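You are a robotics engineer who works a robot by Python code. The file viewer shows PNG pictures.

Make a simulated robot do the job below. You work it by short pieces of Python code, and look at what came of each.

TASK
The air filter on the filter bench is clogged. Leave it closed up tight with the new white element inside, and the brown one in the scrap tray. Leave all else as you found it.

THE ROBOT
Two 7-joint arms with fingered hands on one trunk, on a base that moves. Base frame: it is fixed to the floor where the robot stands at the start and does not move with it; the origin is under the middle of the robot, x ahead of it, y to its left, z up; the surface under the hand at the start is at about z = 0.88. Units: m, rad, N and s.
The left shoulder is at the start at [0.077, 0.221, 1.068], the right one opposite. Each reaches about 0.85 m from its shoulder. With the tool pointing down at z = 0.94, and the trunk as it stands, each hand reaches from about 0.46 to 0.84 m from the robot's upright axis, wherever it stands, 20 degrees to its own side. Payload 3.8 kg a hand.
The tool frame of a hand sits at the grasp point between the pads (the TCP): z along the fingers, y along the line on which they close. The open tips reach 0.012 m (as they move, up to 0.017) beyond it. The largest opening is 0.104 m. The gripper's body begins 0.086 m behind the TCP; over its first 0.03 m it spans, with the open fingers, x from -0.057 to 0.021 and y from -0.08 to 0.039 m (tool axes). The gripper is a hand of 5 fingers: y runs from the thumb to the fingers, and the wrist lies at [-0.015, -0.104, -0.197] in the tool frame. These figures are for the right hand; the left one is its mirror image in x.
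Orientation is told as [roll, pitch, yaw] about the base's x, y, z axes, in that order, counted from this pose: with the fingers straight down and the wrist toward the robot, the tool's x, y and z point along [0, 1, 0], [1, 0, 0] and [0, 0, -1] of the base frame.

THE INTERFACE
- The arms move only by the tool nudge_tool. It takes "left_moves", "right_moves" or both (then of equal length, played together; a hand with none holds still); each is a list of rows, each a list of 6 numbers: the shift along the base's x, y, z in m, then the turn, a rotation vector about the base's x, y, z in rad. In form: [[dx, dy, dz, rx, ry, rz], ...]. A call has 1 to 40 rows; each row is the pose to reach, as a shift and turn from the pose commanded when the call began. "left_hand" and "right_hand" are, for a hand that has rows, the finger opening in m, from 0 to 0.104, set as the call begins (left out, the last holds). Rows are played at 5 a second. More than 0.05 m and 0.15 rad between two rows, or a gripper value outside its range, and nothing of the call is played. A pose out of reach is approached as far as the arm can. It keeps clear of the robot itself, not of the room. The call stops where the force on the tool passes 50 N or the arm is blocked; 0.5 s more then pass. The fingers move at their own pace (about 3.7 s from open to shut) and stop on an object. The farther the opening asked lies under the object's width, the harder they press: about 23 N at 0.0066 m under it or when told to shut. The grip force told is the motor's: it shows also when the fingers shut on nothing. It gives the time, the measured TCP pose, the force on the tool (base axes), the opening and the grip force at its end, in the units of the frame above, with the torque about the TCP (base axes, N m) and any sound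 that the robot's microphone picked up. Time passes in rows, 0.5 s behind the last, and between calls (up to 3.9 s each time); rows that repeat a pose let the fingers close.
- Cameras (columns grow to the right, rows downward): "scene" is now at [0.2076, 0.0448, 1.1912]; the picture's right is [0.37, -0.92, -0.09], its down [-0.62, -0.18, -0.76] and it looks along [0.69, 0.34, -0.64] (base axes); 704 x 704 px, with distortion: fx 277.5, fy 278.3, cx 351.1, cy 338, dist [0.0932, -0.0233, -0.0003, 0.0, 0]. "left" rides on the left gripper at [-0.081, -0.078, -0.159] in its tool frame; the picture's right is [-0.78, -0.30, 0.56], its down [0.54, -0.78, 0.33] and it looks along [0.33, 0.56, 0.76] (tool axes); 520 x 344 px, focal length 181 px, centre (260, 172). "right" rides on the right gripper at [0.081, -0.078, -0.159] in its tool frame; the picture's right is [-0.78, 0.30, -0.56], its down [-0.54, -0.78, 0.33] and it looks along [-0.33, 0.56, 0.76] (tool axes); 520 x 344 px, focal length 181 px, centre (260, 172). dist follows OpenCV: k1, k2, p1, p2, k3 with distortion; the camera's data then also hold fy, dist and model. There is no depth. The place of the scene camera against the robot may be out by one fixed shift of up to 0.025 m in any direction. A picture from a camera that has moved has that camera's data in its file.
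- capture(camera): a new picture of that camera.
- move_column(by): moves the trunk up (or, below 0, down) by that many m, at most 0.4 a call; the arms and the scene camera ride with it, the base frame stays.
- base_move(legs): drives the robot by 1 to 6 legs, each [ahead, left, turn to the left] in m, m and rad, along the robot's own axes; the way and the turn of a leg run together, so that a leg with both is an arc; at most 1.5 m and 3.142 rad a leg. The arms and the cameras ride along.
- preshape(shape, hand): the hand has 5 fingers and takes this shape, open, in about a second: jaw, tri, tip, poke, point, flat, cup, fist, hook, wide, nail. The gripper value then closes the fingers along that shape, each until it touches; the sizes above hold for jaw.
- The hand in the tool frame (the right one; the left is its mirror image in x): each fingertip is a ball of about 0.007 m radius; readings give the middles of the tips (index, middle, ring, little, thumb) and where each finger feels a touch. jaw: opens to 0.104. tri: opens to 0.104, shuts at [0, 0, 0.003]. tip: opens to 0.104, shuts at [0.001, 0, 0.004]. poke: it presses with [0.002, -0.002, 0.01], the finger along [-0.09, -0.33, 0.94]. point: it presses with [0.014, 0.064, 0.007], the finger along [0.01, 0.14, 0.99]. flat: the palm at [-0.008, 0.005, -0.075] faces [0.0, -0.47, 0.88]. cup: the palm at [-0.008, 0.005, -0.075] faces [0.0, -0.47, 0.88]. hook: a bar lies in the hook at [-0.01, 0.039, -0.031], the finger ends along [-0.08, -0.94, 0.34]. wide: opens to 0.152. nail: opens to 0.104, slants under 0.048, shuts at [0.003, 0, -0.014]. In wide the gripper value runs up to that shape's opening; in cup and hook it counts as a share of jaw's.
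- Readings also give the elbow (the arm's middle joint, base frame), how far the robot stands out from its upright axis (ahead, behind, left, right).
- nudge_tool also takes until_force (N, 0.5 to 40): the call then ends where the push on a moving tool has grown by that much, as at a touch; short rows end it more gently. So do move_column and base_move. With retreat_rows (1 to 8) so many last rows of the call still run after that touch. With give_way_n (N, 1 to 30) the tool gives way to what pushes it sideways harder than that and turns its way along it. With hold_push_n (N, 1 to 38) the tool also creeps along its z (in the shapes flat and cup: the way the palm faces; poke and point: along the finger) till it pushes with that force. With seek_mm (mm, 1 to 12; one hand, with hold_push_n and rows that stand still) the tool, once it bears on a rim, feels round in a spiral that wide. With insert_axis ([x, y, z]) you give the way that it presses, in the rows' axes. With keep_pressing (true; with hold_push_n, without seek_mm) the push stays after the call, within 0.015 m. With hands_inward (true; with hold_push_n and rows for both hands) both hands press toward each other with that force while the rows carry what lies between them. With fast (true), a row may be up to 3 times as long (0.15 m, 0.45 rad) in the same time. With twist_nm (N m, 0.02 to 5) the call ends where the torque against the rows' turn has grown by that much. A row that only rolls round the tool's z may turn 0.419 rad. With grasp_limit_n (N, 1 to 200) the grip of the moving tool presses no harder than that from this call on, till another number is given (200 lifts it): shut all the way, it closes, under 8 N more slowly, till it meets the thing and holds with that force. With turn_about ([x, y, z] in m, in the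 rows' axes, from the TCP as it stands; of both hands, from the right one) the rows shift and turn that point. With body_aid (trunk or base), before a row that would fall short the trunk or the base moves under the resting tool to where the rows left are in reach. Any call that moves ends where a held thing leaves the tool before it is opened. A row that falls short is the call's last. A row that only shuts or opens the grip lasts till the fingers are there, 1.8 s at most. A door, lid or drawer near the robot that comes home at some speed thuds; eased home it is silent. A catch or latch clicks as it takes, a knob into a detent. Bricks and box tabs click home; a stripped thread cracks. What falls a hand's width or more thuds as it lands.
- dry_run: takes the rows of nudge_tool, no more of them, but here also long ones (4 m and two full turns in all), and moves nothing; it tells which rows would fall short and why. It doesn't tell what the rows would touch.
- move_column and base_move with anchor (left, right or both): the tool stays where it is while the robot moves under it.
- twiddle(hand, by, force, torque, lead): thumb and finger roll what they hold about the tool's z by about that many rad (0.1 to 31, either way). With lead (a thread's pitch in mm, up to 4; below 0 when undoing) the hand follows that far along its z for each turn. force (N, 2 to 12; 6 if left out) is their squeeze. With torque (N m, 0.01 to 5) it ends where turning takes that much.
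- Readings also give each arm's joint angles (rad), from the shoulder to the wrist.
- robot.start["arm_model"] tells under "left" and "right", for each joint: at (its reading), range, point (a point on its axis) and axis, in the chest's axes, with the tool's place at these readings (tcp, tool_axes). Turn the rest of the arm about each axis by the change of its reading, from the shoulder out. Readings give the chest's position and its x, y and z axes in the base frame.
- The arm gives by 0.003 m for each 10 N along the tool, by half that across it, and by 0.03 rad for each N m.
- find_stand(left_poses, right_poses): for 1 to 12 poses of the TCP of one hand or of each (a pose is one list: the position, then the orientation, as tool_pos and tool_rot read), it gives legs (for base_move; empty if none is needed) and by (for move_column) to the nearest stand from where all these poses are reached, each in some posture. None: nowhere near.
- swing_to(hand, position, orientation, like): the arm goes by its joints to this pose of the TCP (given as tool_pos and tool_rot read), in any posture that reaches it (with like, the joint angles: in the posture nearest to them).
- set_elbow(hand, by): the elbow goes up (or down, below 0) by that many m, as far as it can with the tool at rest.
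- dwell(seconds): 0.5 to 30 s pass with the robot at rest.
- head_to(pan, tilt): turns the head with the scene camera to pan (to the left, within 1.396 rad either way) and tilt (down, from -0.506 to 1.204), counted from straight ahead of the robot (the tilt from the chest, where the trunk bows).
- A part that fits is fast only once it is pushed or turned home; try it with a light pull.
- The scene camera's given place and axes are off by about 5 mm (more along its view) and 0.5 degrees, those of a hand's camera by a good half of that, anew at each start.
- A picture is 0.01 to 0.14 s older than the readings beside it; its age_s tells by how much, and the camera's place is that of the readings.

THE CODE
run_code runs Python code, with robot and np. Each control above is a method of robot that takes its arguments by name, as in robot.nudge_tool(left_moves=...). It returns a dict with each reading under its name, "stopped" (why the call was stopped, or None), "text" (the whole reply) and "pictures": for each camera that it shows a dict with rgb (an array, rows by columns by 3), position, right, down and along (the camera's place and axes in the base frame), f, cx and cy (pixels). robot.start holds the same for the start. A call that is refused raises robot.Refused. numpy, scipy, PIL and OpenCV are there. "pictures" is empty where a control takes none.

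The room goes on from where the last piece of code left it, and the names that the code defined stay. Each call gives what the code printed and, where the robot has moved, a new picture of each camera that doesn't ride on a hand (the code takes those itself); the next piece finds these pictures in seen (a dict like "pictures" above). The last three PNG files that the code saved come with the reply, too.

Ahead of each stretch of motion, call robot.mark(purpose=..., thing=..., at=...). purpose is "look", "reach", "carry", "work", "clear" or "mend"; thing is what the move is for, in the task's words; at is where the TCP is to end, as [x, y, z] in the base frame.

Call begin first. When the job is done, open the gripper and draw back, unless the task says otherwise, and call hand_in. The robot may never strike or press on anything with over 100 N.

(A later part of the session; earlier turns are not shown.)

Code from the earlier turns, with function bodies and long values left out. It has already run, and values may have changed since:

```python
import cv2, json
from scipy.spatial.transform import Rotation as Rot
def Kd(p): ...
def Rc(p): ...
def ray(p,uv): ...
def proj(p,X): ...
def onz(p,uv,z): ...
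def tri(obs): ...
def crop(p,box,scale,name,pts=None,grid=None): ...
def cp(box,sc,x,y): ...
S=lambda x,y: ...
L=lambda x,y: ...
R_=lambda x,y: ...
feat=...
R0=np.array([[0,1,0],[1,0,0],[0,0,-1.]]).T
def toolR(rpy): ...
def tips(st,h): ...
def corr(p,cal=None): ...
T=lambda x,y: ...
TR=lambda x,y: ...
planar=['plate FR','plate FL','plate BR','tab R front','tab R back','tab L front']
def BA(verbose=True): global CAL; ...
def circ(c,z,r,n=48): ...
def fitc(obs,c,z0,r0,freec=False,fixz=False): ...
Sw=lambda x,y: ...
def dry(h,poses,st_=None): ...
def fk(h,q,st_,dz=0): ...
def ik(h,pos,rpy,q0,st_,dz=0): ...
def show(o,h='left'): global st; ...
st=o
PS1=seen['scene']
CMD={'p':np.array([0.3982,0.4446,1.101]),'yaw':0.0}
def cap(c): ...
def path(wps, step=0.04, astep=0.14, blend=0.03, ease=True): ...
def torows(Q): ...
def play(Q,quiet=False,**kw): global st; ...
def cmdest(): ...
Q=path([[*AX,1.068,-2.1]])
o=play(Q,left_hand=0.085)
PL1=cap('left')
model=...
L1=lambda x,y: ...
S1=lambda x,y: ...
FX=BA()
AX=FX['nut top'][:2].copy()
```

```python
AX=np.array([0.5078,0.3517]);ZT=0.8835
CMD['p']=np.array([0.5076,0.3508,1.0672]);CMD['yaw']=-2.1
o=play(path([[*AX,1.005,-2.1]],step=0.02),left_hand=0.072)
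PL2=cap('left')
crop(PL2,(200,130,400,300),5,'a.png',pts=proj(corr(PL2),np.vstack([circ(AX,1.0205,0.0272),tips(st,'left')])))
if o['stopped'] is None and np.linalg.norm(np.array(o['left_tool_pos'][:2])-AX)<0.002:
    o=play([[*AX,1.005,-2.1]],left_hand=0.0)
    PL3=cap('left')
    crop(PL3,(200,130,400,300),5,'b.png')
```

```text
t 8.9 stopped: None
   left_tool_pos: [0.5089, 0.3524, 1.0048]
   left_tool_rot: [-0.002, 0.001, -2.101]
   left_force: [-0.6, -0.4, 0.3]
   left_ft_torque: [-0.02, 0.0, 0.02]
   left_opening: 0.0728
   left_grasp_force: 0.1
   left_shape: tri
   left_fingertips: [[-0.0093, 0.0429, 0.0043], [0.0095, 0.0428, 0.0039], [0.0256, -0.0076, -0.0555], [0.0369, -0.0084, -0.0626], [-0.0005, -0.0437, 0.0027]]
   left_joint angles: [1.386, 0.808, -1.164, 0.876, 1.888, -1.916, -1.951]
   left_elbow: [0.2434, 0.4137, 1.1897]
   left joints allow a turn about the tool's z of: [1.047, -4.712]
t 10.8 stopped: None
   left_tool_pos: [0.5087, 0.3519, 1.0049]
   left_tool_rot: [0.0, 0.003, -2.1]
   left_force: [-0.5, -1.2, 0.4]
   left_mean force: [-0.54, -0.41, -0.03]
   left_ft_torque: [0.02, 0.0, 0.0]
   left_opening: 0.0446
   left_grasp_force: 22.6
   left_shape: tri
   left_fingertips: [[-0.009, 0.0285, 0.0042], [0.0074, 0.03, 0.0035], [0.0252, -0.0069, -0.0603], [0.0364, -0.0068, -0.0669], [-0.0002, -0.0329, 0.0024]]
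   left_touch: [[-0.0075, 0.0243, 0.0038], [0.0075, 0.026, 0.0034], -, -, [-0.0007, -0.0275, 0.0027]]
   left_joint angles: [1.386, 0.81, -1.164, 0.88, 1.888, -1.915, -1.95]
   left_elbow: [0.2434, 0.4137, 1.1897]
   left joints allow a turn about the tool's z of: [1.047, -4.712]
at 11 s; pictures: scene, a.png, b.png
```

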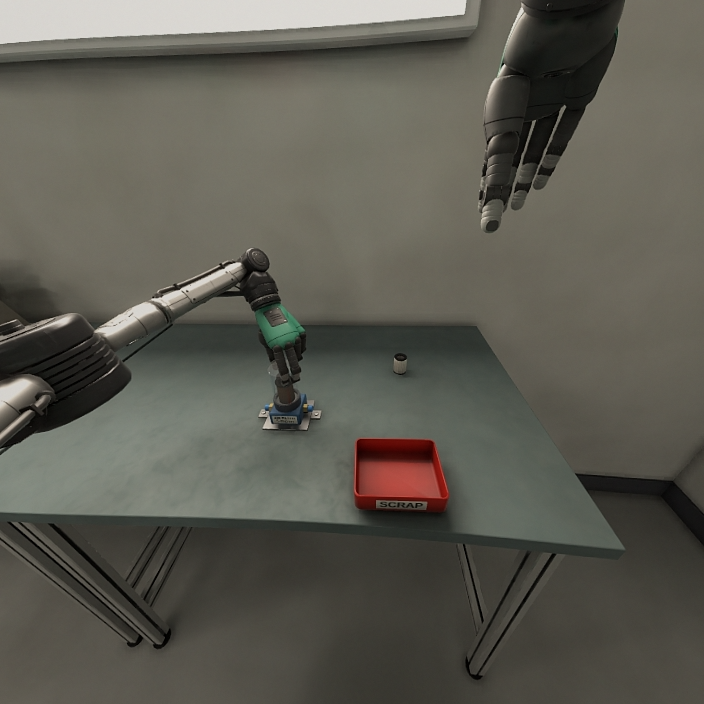

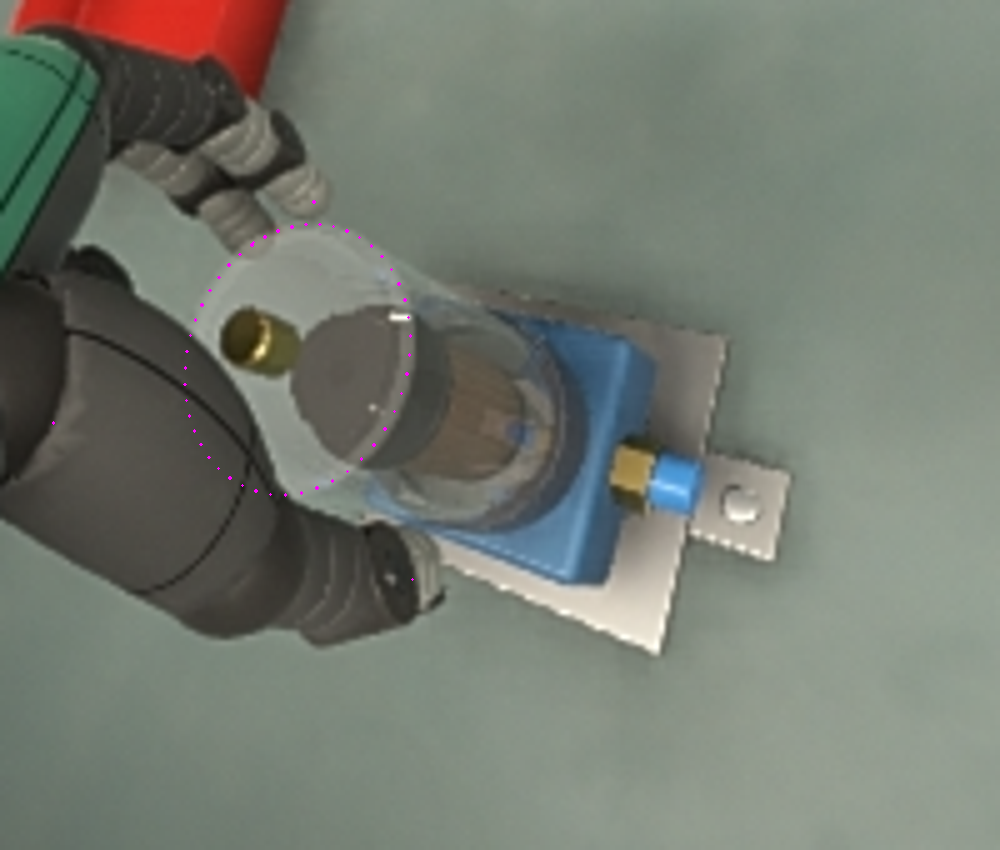

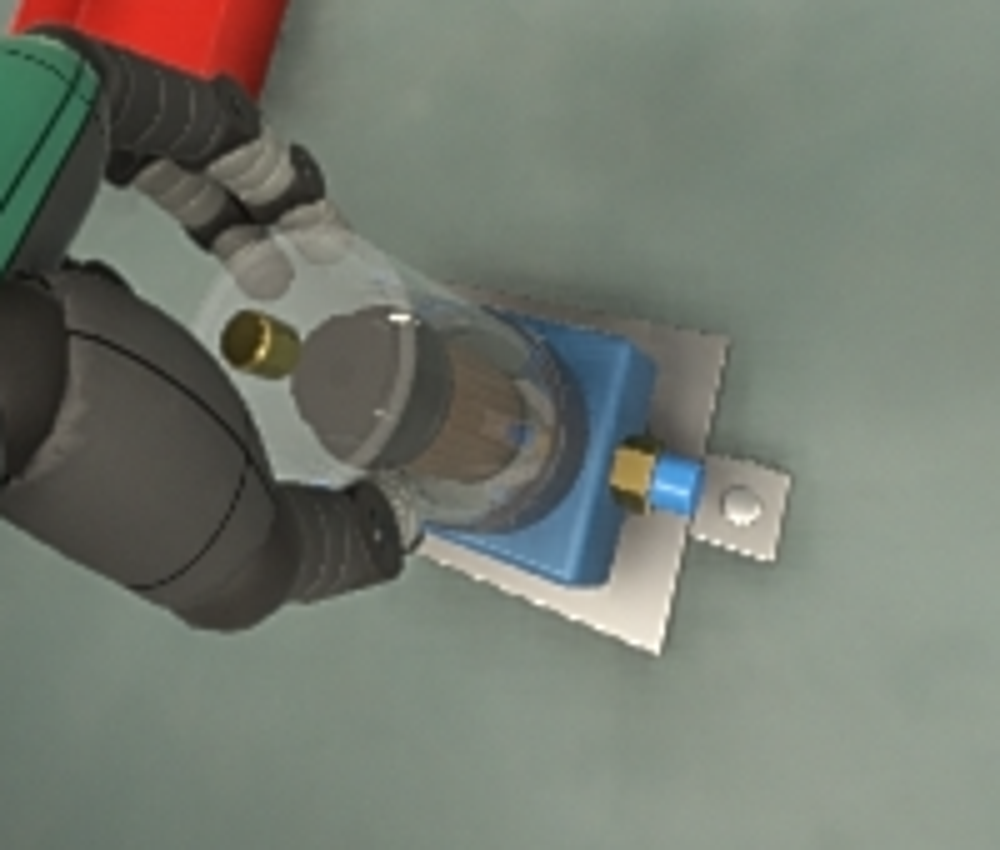

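```python
def brief(o):
    print('t',o['t'],'stop',o['stopped'],'pos',o['left_tool_pos'],'rot',o['left_tool_rot'],'F',o.get('left_mean force',o['left_force']),'T',o['left_ft_torque'],'open',o['left_opening'],'grip',o['left_grasp_force'])
    for ln in o['text'].split('\n'):
        if ln.startswith('left_touch') or not ln.startswith(('right','left_','left joints','t:','trunk','robot x','stands','chest','head')): print('   ',ln)
def turn(yaw,z=None,astep=0.25,xy=None,**kw):
    xy=CMD['p'][:2] if xy is None else xy
    o=play(path([[*xy,CMD['p'][2] if z is None else z,yaw]],astep=astep),quiet=True,**kw);brief(o);return o
robot.mark(purpose='work',thing='air filter bowl',at=[*AX,1.005])
o=turn(-1.3,1.0053,astep=0.12,twist_nm=1.5)
PL4=cap('left');crop(PL4,(200,130,400,300),5,'a.png')
```

```text
t 12.9 stop None pos [0.5096, 0.352, 1.0047] rot [0.005, -0.003, -1.301] F [3.8, -2.4, -0.7] T [0.09, 0.03, -0.01] open 0.0421 grip 23.1
    left_touch: [[-0.0076, 0.0252, 0.0043], [0.0089, 0.0247, 0.0037], -, -, [-0.0012, -0.028, 0.0033]]
at 13 s; pictures: scene, a.png
```

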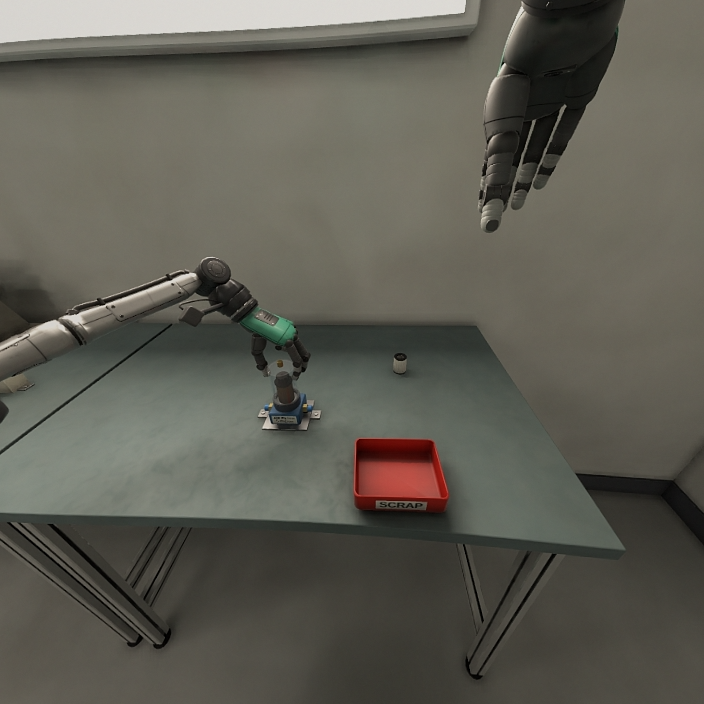

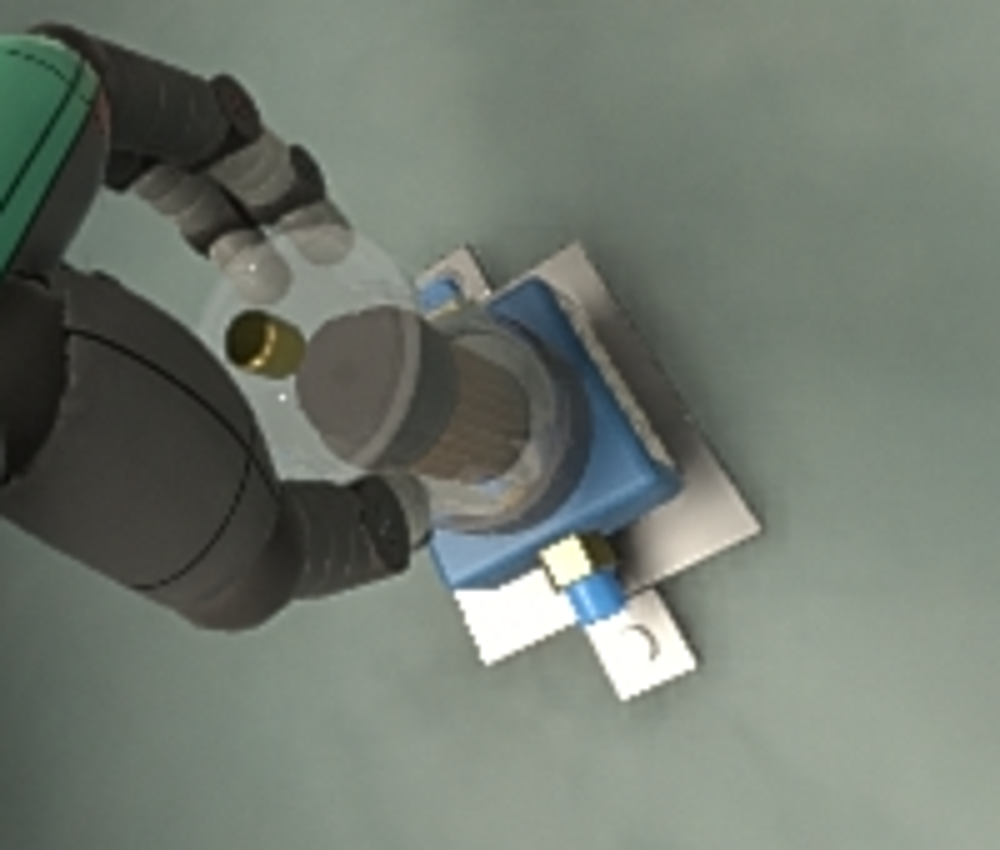

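```python
o=turn(2.0,1.008,astep=0.25,twist_nm=1.0)
PL5=cap('left');crop(PL5,(200,130,400,300),5,'a.png')
print(o['left_joint angles'],o['left_elbow'])
q=cap('scene');crop(q,(250,350,330,440),10,'c.png')
```

```text
t 16.3 stop None pos [0.5095, 0.3546, 1.0065] rot [-0.002, 0.003, 2.0] F [0.3, 0.1, -2.8] T [-0.03, -0.01, -0.05] open 0.0419 grip 23.1
    left_touch: [[-0.008, 0.0249, 0.0045], [0.0083, 0.0246, 0.0044], -, -, [0.0004, -0.0279, 0.0025]]
[1.681, 0.808, -1.716, 1.414, 1.269, -2.011, 2.539] [0.2539, 0.4137, 1.2353]
at 16 s; pictures: scene, a.png, c.png
```

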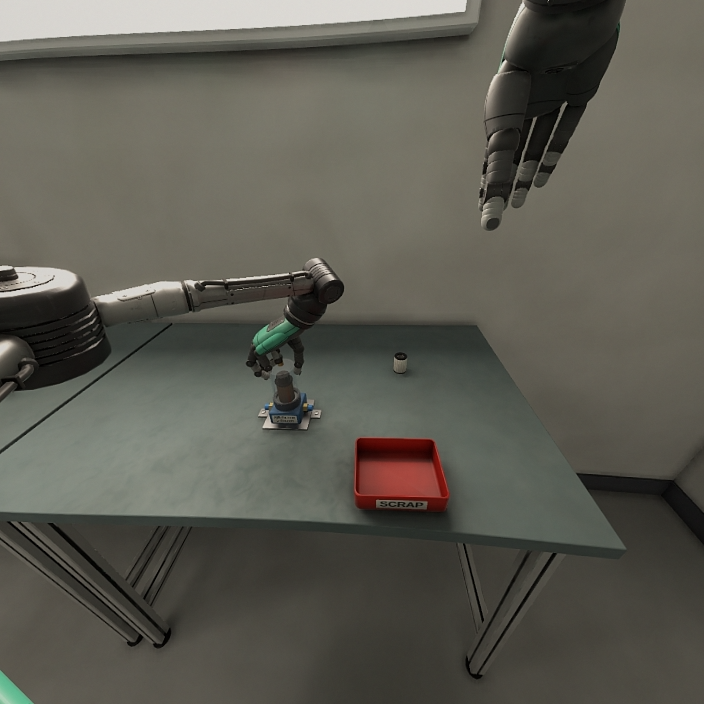

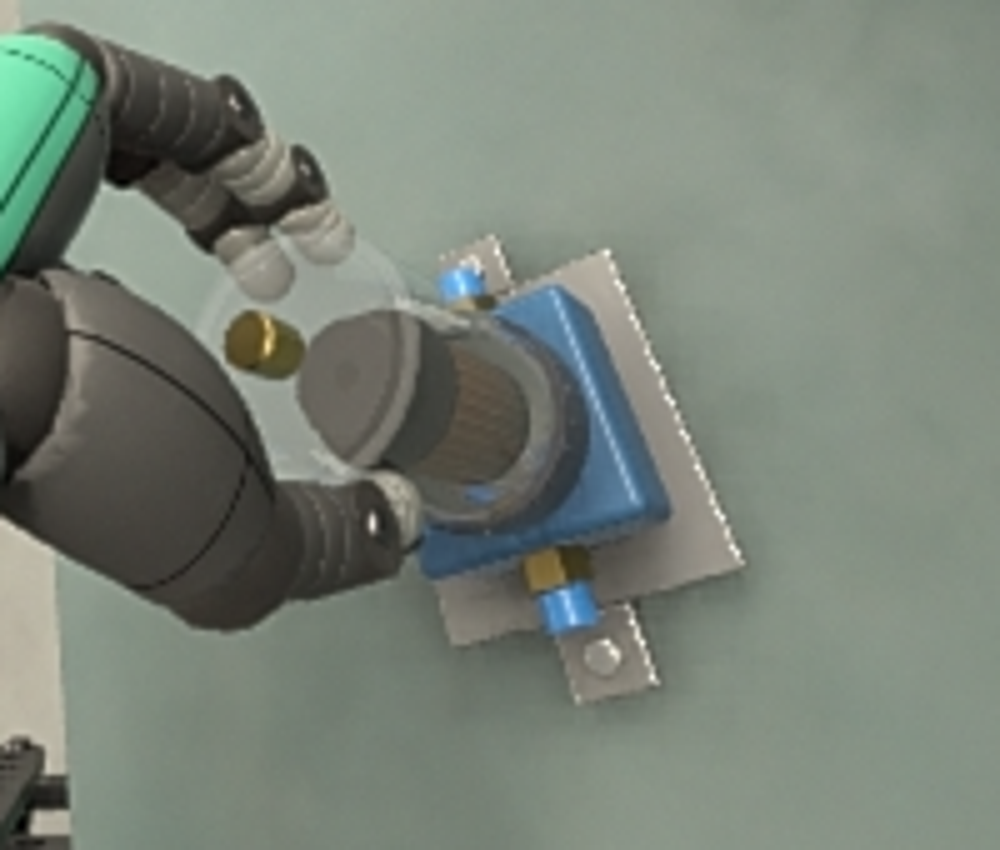

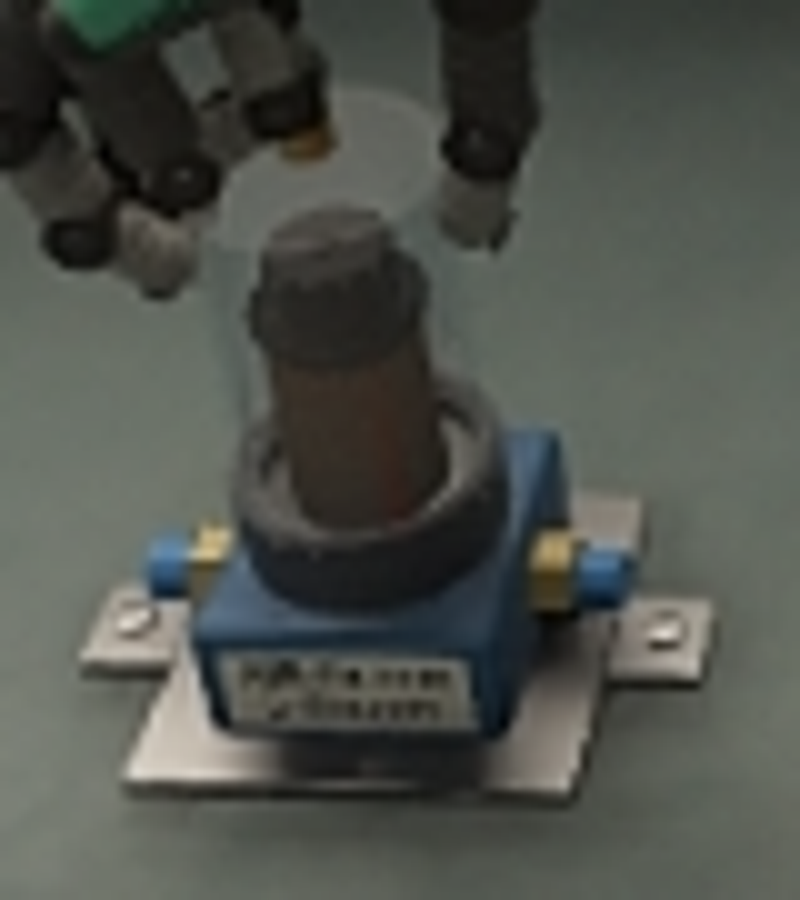

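```python
print(cmdest(),CMD,st['chest position'],st['robot x, y, heading'])
FX['plate BL']=FX['plate FL']+FX['plate BR']-FX['plate FR']
ref=np.array([FX[k] for k in planar+['plate BL','brass top','nut top']])
crop(PL5,(235,165,365,280),8,'a.png',pts=proj(corr(PL5),ref))
crop(PL4,(235,165,365,280),8,'b.png',pts=proj(corr(PL4),ref))
crop(PL3,(235,165,365,280),8,'c.png',pts=proj(corr(PL3),ref))
```

```text
(array([0.50746498, 0.35199451, 1.0084    ]), np.float64(2.006395449156533)) {'p': array([0.5078, 0.3517, 1.008 ]), 'yaw': 2.0} [-0.0119, 0.0012, 1.2338] [-0.0024, -0.0033, -0.001]
at 16 s; pictures: scene, a.png, b.png, c.png
```

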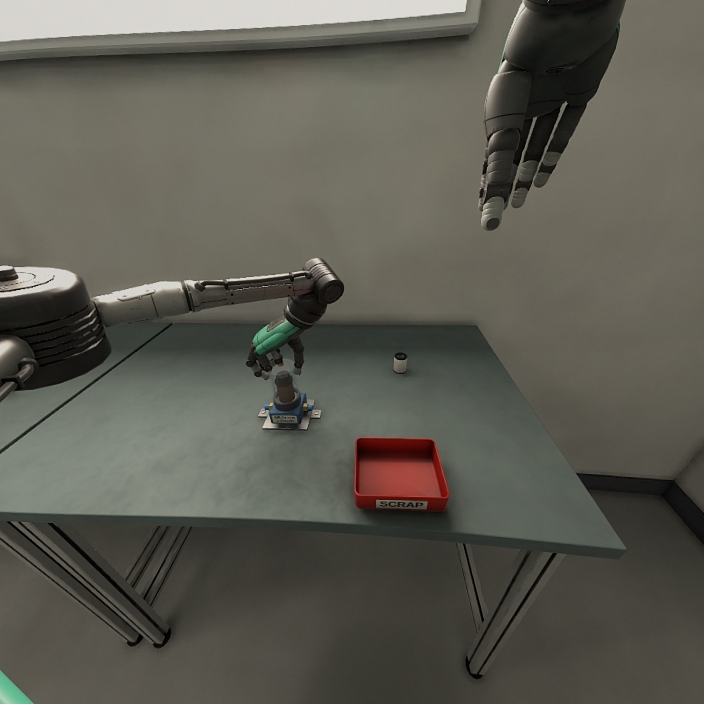

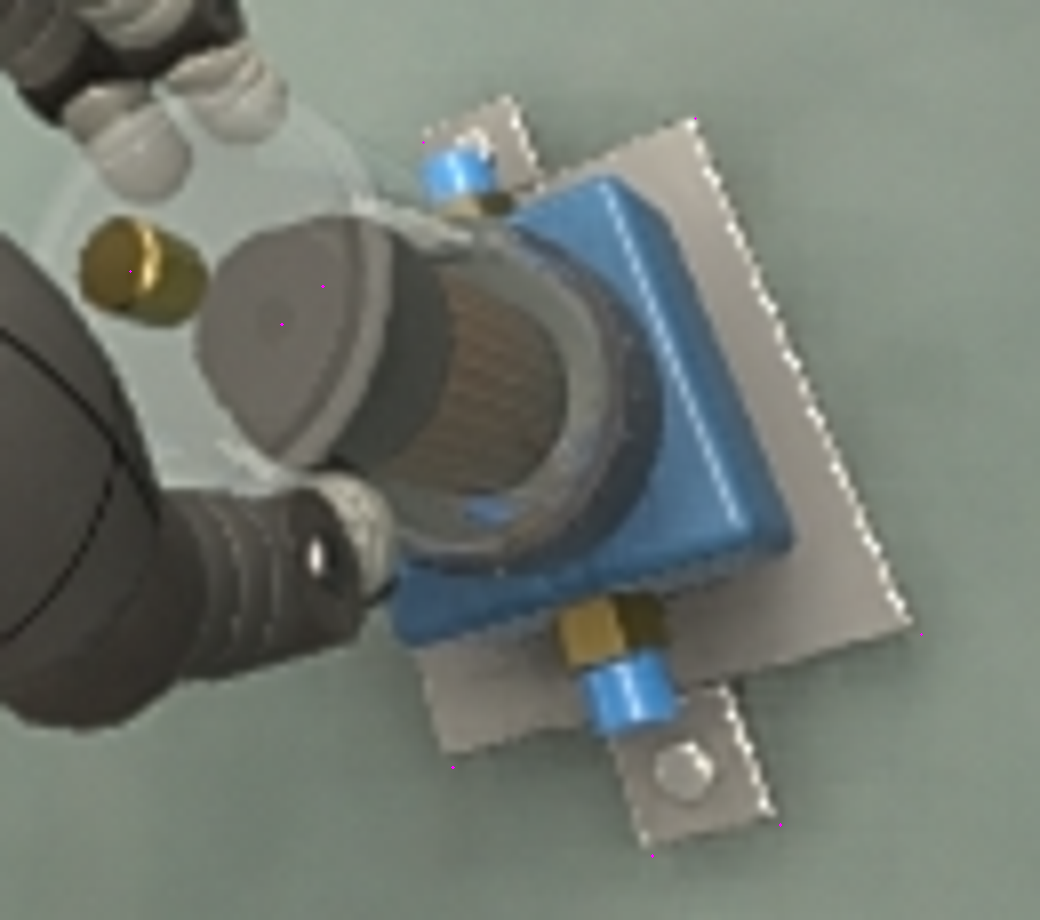

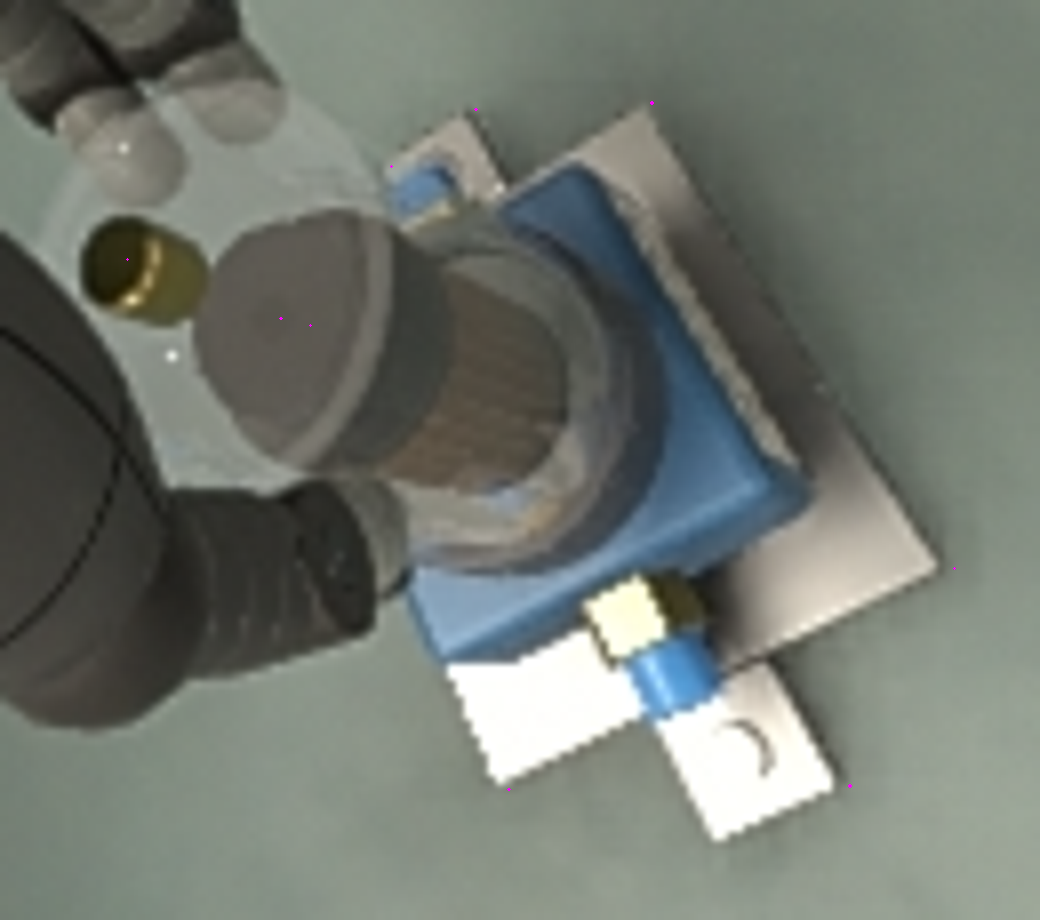

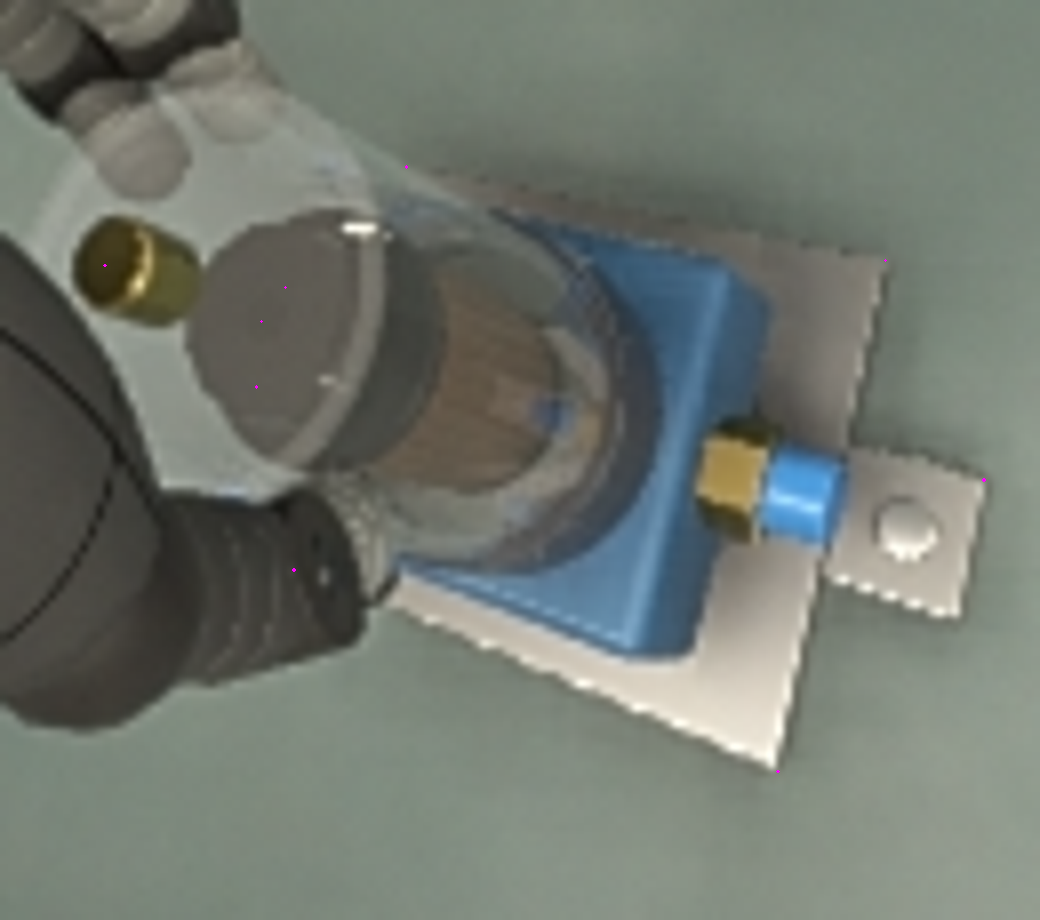

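```python
def here(): return np.r_[CMD['p'],CMD['yaw']]
def gturn(grip,yaw,z=None,astep=0.3,xy=None,**kw):
    xy=CMD['p'][:2] if xy is None else xy
    Q=np.vstack([here(),path([[*xy,CMD['p'][2] if z is None else z,yaw]],astep=astep)])
    t0=st['t'];o=play(Q,quiet=True,left_hand=grip,**kw);print('rows',len(Q),'dt',round(o['t']-t0,1));brief(o);return o
o=gturn(0.066,-2.1,1.007,astep=0.35)
if o['stopped'] is None:
    o=play([here()],quiet=True,left_hand=0.0);brief(o)
    o=turn(0.2,1.0105,astep=0.25,twist_nm=1.0)
PL6=cap('left');crop(PL6,(235,165,365,280),8,'a.png',pts=proj(corr(PL6),ref))
q=cap('scene');crop(q,(250,350,330,440),10,'c.png')
```

```text
rows 14 dt 4.3
t 20.6 stop None pos [0.5082, 0.3526, 1.0071] rot [0.002, -0.006, -2.099] F [0.0, 0.1, -0.2] T [-0.02, 0.01, 0.02] open 0.0672 grip 0.0
t 22.1 stop None pos [0.5084, 0.3525, 1.0069] rot [-0.001, -0.007, -2.1] F [-0.21, -0.49, -0.06] T [0.02, 0.0, 0.03] open 0.0449 grip 23.0
    left_touch: [[-0.0081, 0.0266, 0.0037], [0.0066, 0.0275, 0.0034], -, -, [0.0, -0.0269, 0.0027]]
t 24.6 stop None pos [0.5106, 0.3531, 1.0086] rot [-0.007, 0.002, 0.196] F [2.0, 1.2, -4.5] T [0.01, -0.06, -0.05] open 0.0428 grip 23.3
    left_touch: [[-0.008, 0.0255, 0.0032], [0.0066, 0.0264, 0.0039], -, -, [-0.0008, -0.028, 0.0034]]
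at 25 s; pictures: scene, a.png, c.png
```

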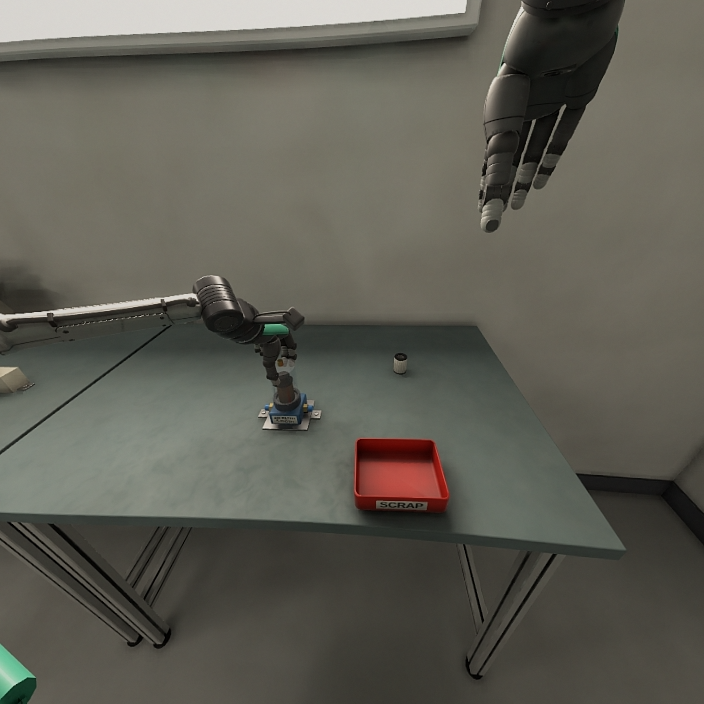

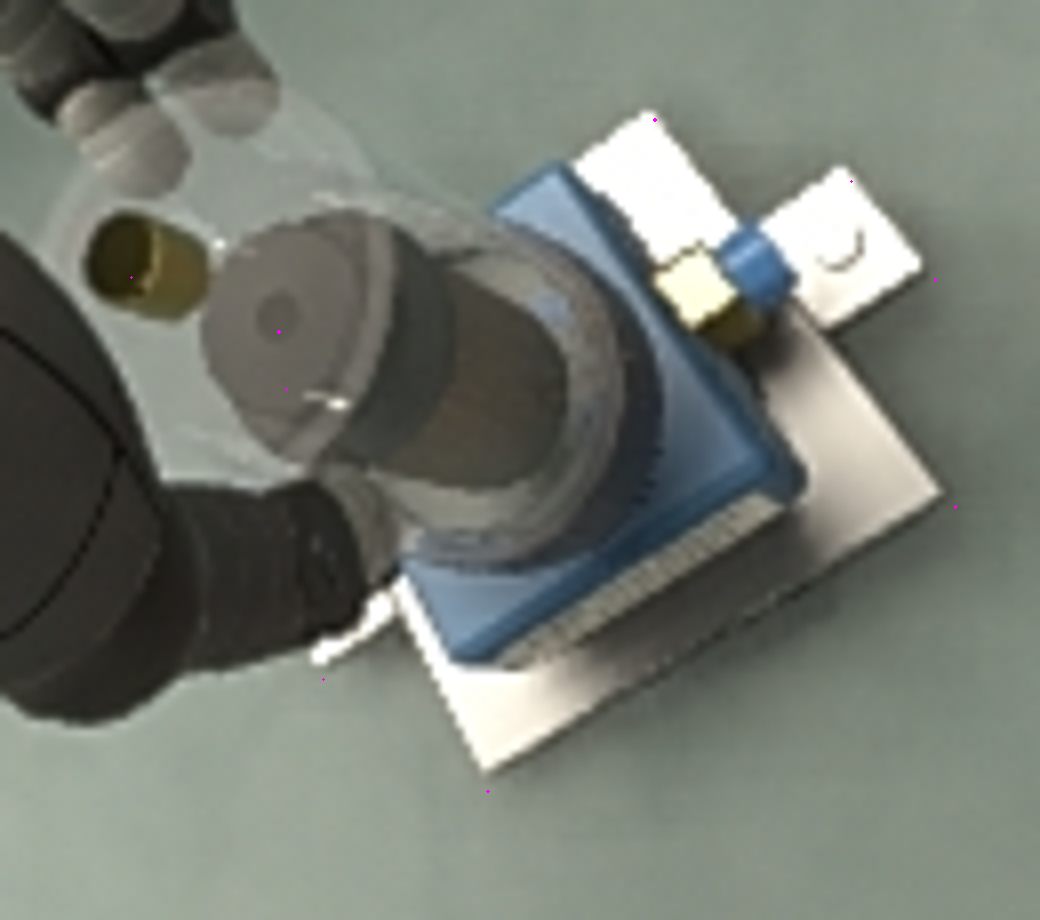

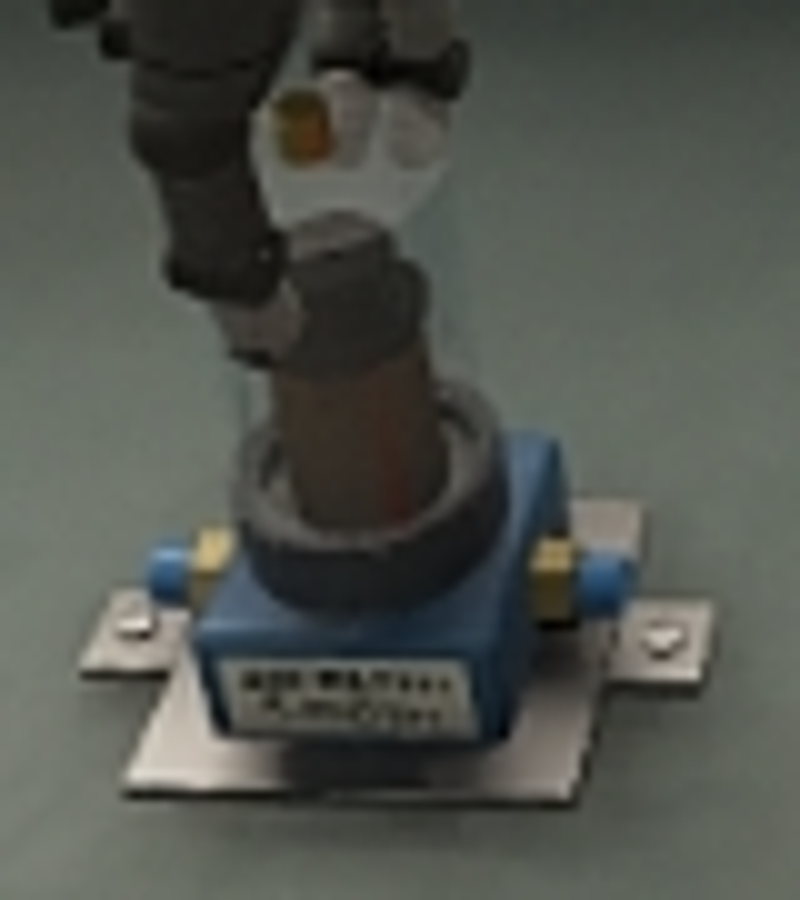

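```python
o=turn(2.0,1.0115,astep=0.25,twist_nm=1.0)
PL7=cap('left');crop(PL7,(235,165,365,280),8,'a.png',pts=proj(corr(PL7),ref))
q=cap('scene');crop(q,(250,350,330,440),10,'c.png')
```

```text
t 26.9 stop None pos [0.5077, 0.3523, 1.0084] rot [-0.002, 0.001, 2.003] F [-0.1, 0.2, -5.8] T [0.01, -0.03, -0.04] open 0.0428 grip 22.7
    left_touch: [[-0.0093, 0.0258, 0.0039], [0.0065, 0.0266, 0.0034], -, -, [-0.0008, -0.0275, 0.0025]]
at 27 s; pictures: scene, a.png, c.png
```

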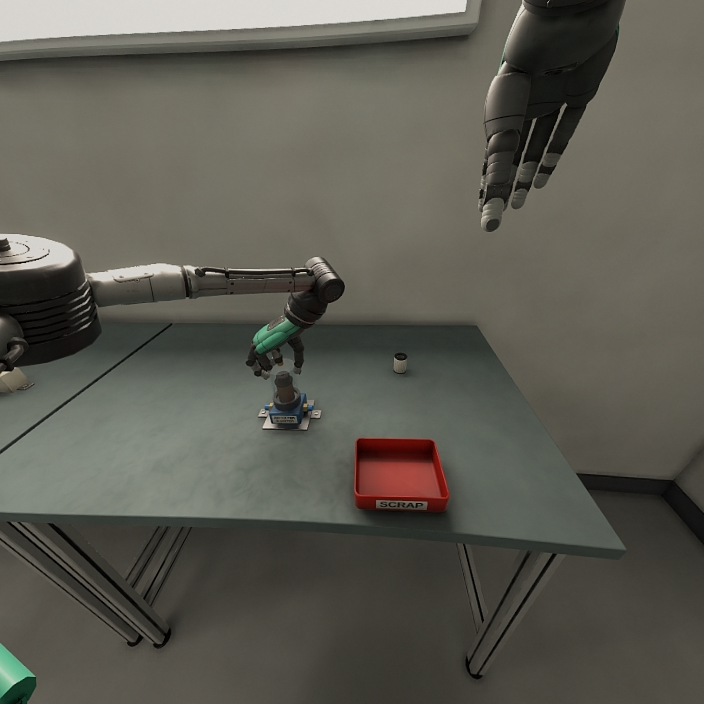

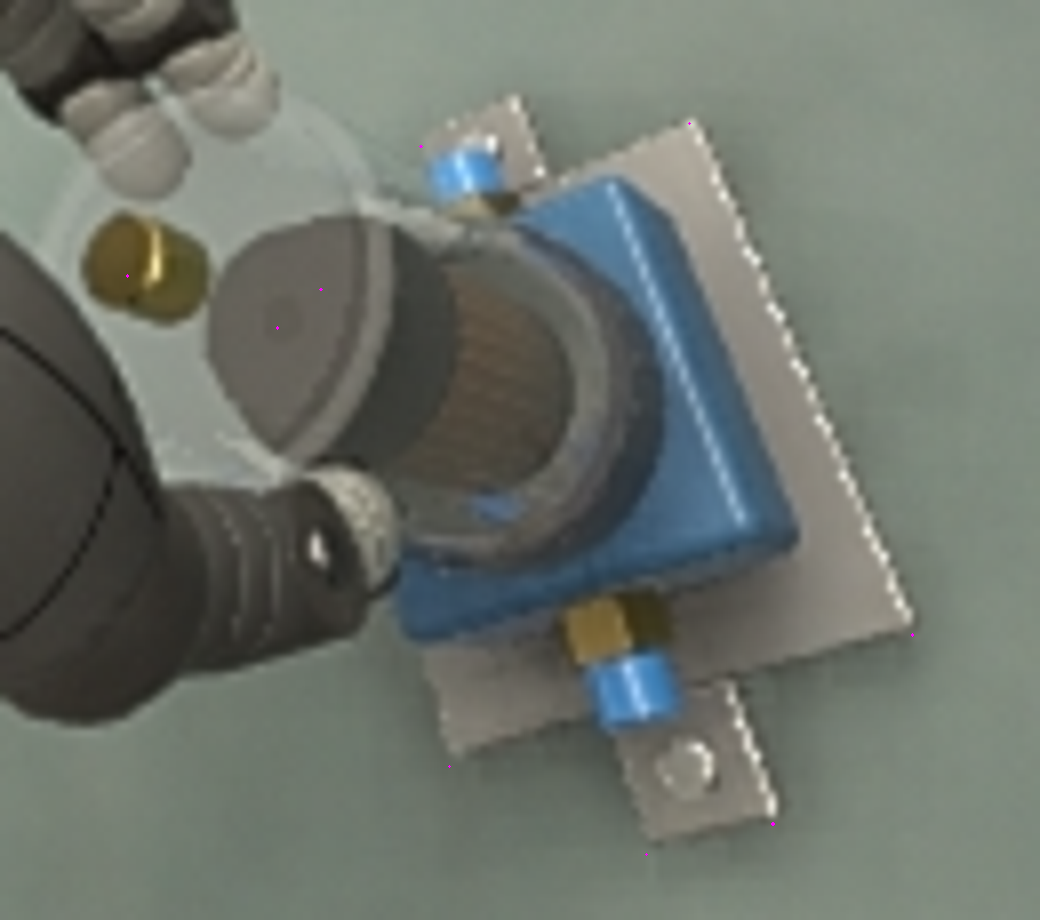

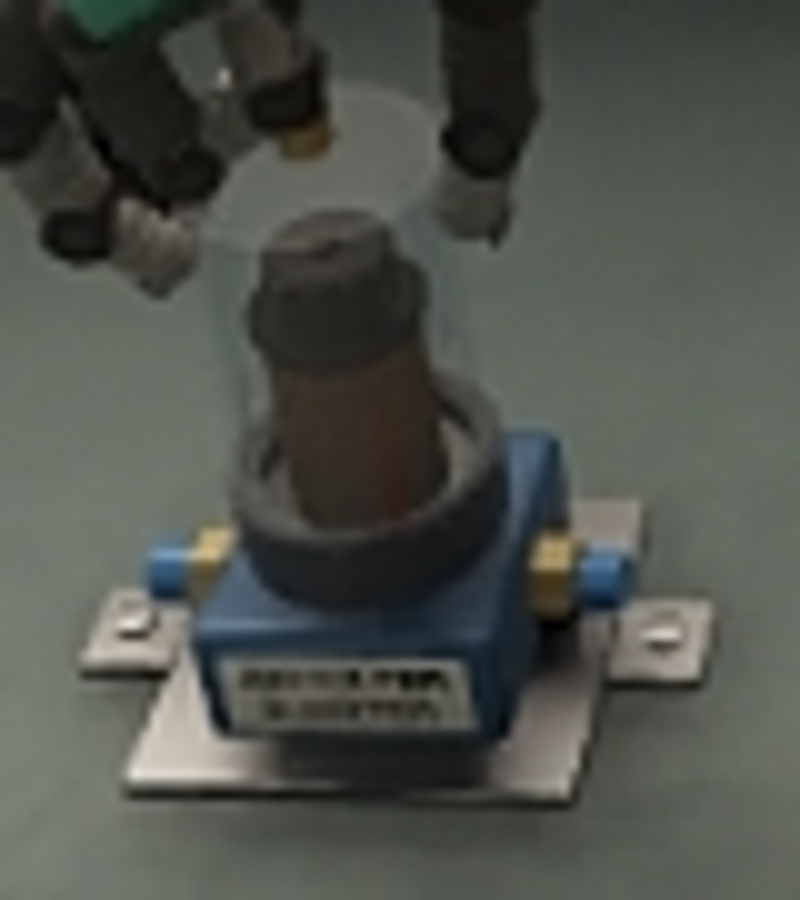

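```python
o=gturn(0.066,-2.1,1.0082,astep=0.35)
if o['stopped'] is None:
    o=play([here()],quiet=True,left_hand=0.0);brief(o)
    o=turn(-0.4,1.012,astep=0.25,twist_nm=1.0)
    if o['stopped'] is None and o['left_force'][2]<-2.5:
        o=turn(2.0,1.013,astep=0.25,twist_nm=1.0)
PL8=cap('left');crop(PL8,(235,165,365,280),8,'a.png',pts=proj(corr(PL8),ref))
q=cap('scene');crop(q,(250,350,330,440),10,'c.png')
```

```text
rows 14 dt 5.1
t 32.0 stop None pos [0.5081, 0.3518, 1.008] rot [0.0, -0.004, -2.096] F [0.3, 0.0, -0.7] T [0.02, 0.01, 0.01] open 0.0657 grip 0.1
t 34.2 stop None pos [0.5079, 0.3518, 1.0079] rot [-0.002, -0.001, -2.102] F [0.42, -0.05, -0.02] T [0.05, -0.02, -0.05] open 0.0433 grip 23.5
    left_touch: [[-0.0077, 0.0253, 0.0043], [0.0066, 0.0262, 0.004], -, -, [-0.0006, -0.0289, 0.0032]]
t 36.4 stop None pos [0.5081, 0.3525, 1.0097] rot [-0.006, 0.0, -0.399] F [4.6, 1.7, -3.3] T [0.03, -0.03, -0.08] open 0.0428 grip 23.0
    left_touch: [[-0.0088, 0.026, 0.004], [0.007, 0.0254, 0.0044], -, -, [-0.0007, -0.0283, 0.0033]]
t 39.0 stop None pos [0.5085, 0.353, 1.0102] rot [-0.001, 0.002, 2.003] F [3.0, 0.0, -9.1] T [-0.02, 0.04, -0.03] open 0.0421 grip 23.0
    left_touch: [[-0.0091, 0.0259, 0.0047], [0.0069, 0.0264, 0.0047], -, -, [-0.0015, -0.0283, 0.0031]]
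at 39 s; pictures: scene, a.png, c.png
```

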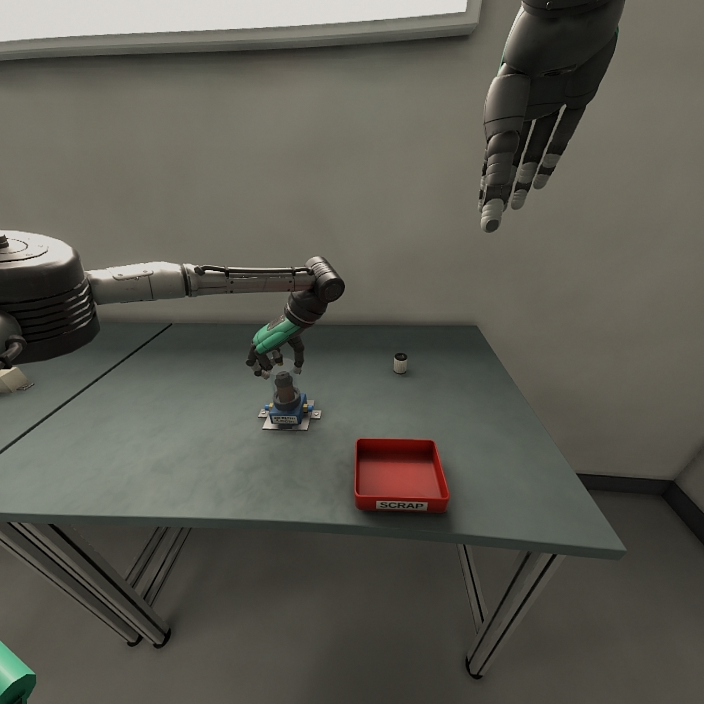

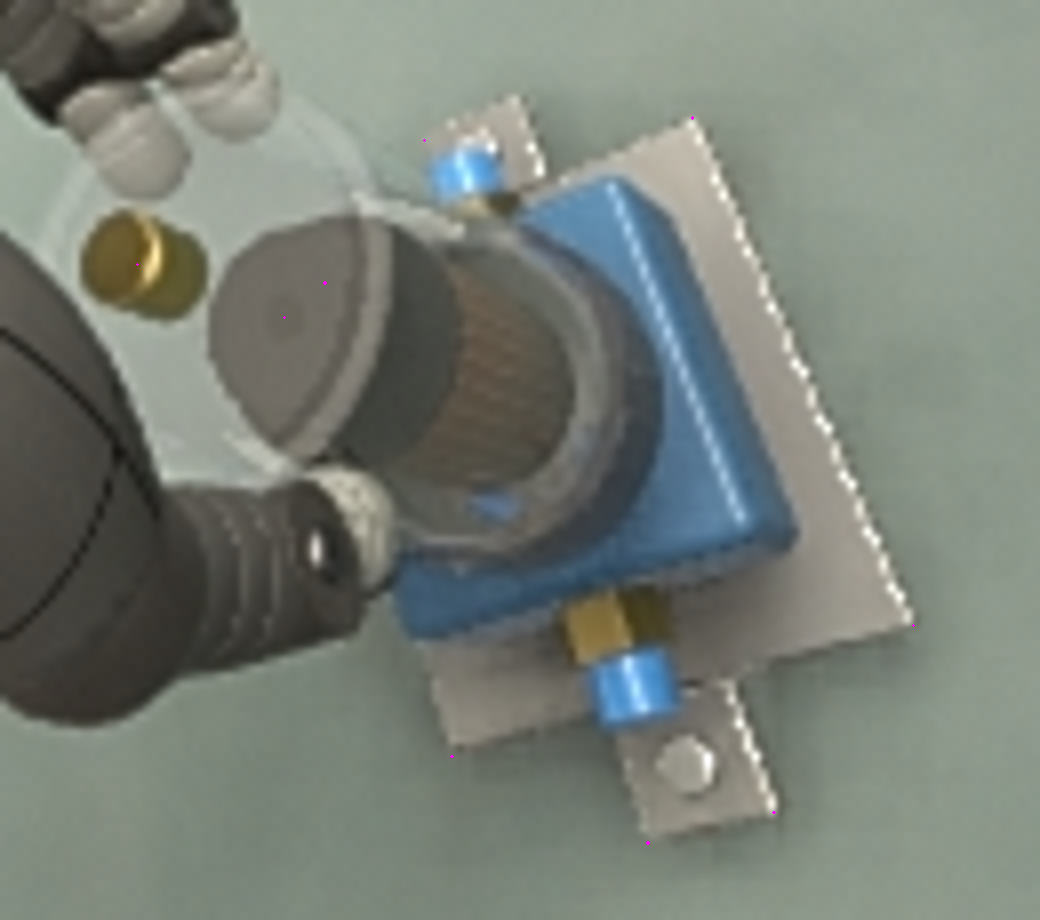

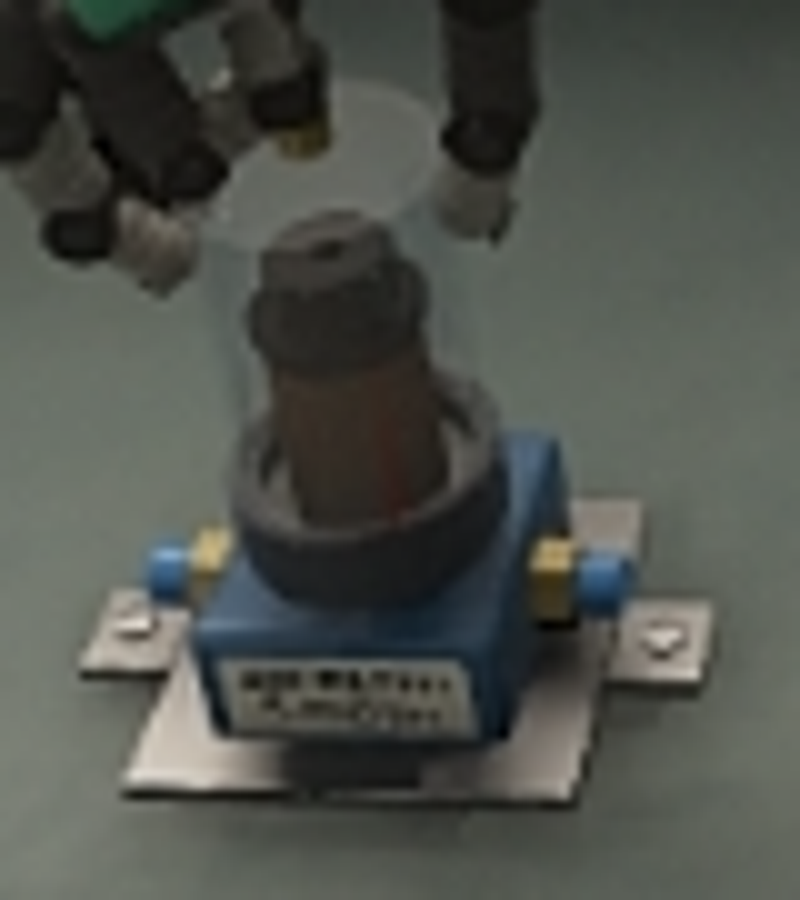

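```python
o=gturn(0.066,-2.1,1.009,astep=0.35)
if o['stopped'] is None:
    o=play([here()],quiet=True,left_hand=0.0);brief(o)
    o=turn(-0.5,1.0128,astep=0.25,twist_nm=1.0)
    if o['stopped'] is None and o['left_force'][2]<-2.5:
        o=turn(2.0,1.013,astep=0.25,twist_nm=1.0)
PL9=cap('left');crop(PL9,(235,165,365,280),8,'a.png',pts=proj(corr(PL9),ref))
q=cap('scene');crop(q,(250,350,330,440),10,'c.png')
```

```text
rows 14 dt 5.5
t 44.5 stop None pos [0.5069, 0.3521, 1.0097] rot [0.006, -0.005, -2.1] F [0.0, -0.8, -0.5] T [-0.02, -0.02, 0.0] open 0.0684 grip 0.0
t 46.2 stop None pos [0.5071, 0.351, 1.0097] rot [0.002, -0.001, -2.099] F [0.0, -0.5, 0.12] T [0.03, -0.01, -0.03] open 0.0443 grip 22.9
    left_touch: [[-0.0081, 0.0233, 0.0042], [0.0078, 0.0237, 0.0042], -, -, [0.0002, -0.0298, 0.0032]]
t 48.3 stop None pos [0.5096, 0.3515, 1.0104] rot [-0.001, -0.004, -0.505] F [7.0, -3.3, -5.2] T [-0.01, -0.1, -0.03] open 0.042 grip 23.1
    left_touch: [[-0.0078, 0.0246, 0.0036], [0.0069, 0.0251, 0.0042], -, -, [-0.0014, -0.0284, 0.003]]
t 50.8 stop None pos [0.5076, 0.3541, 1.011] rot [0.002, 0.0, 1.999] F [0.2, 2.2, -4.4] T [0.0, 0.05, -0.07] open 0.042 grip 22.6
    left_touch: [[-0.0083, 0.0243, 0.0043], [0.0071, 0.0244, 0.0048], -, -, [-0.0018, -0.0288, 0.0033]]
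at 51 s; pictures: scene, a.png, c.png
```

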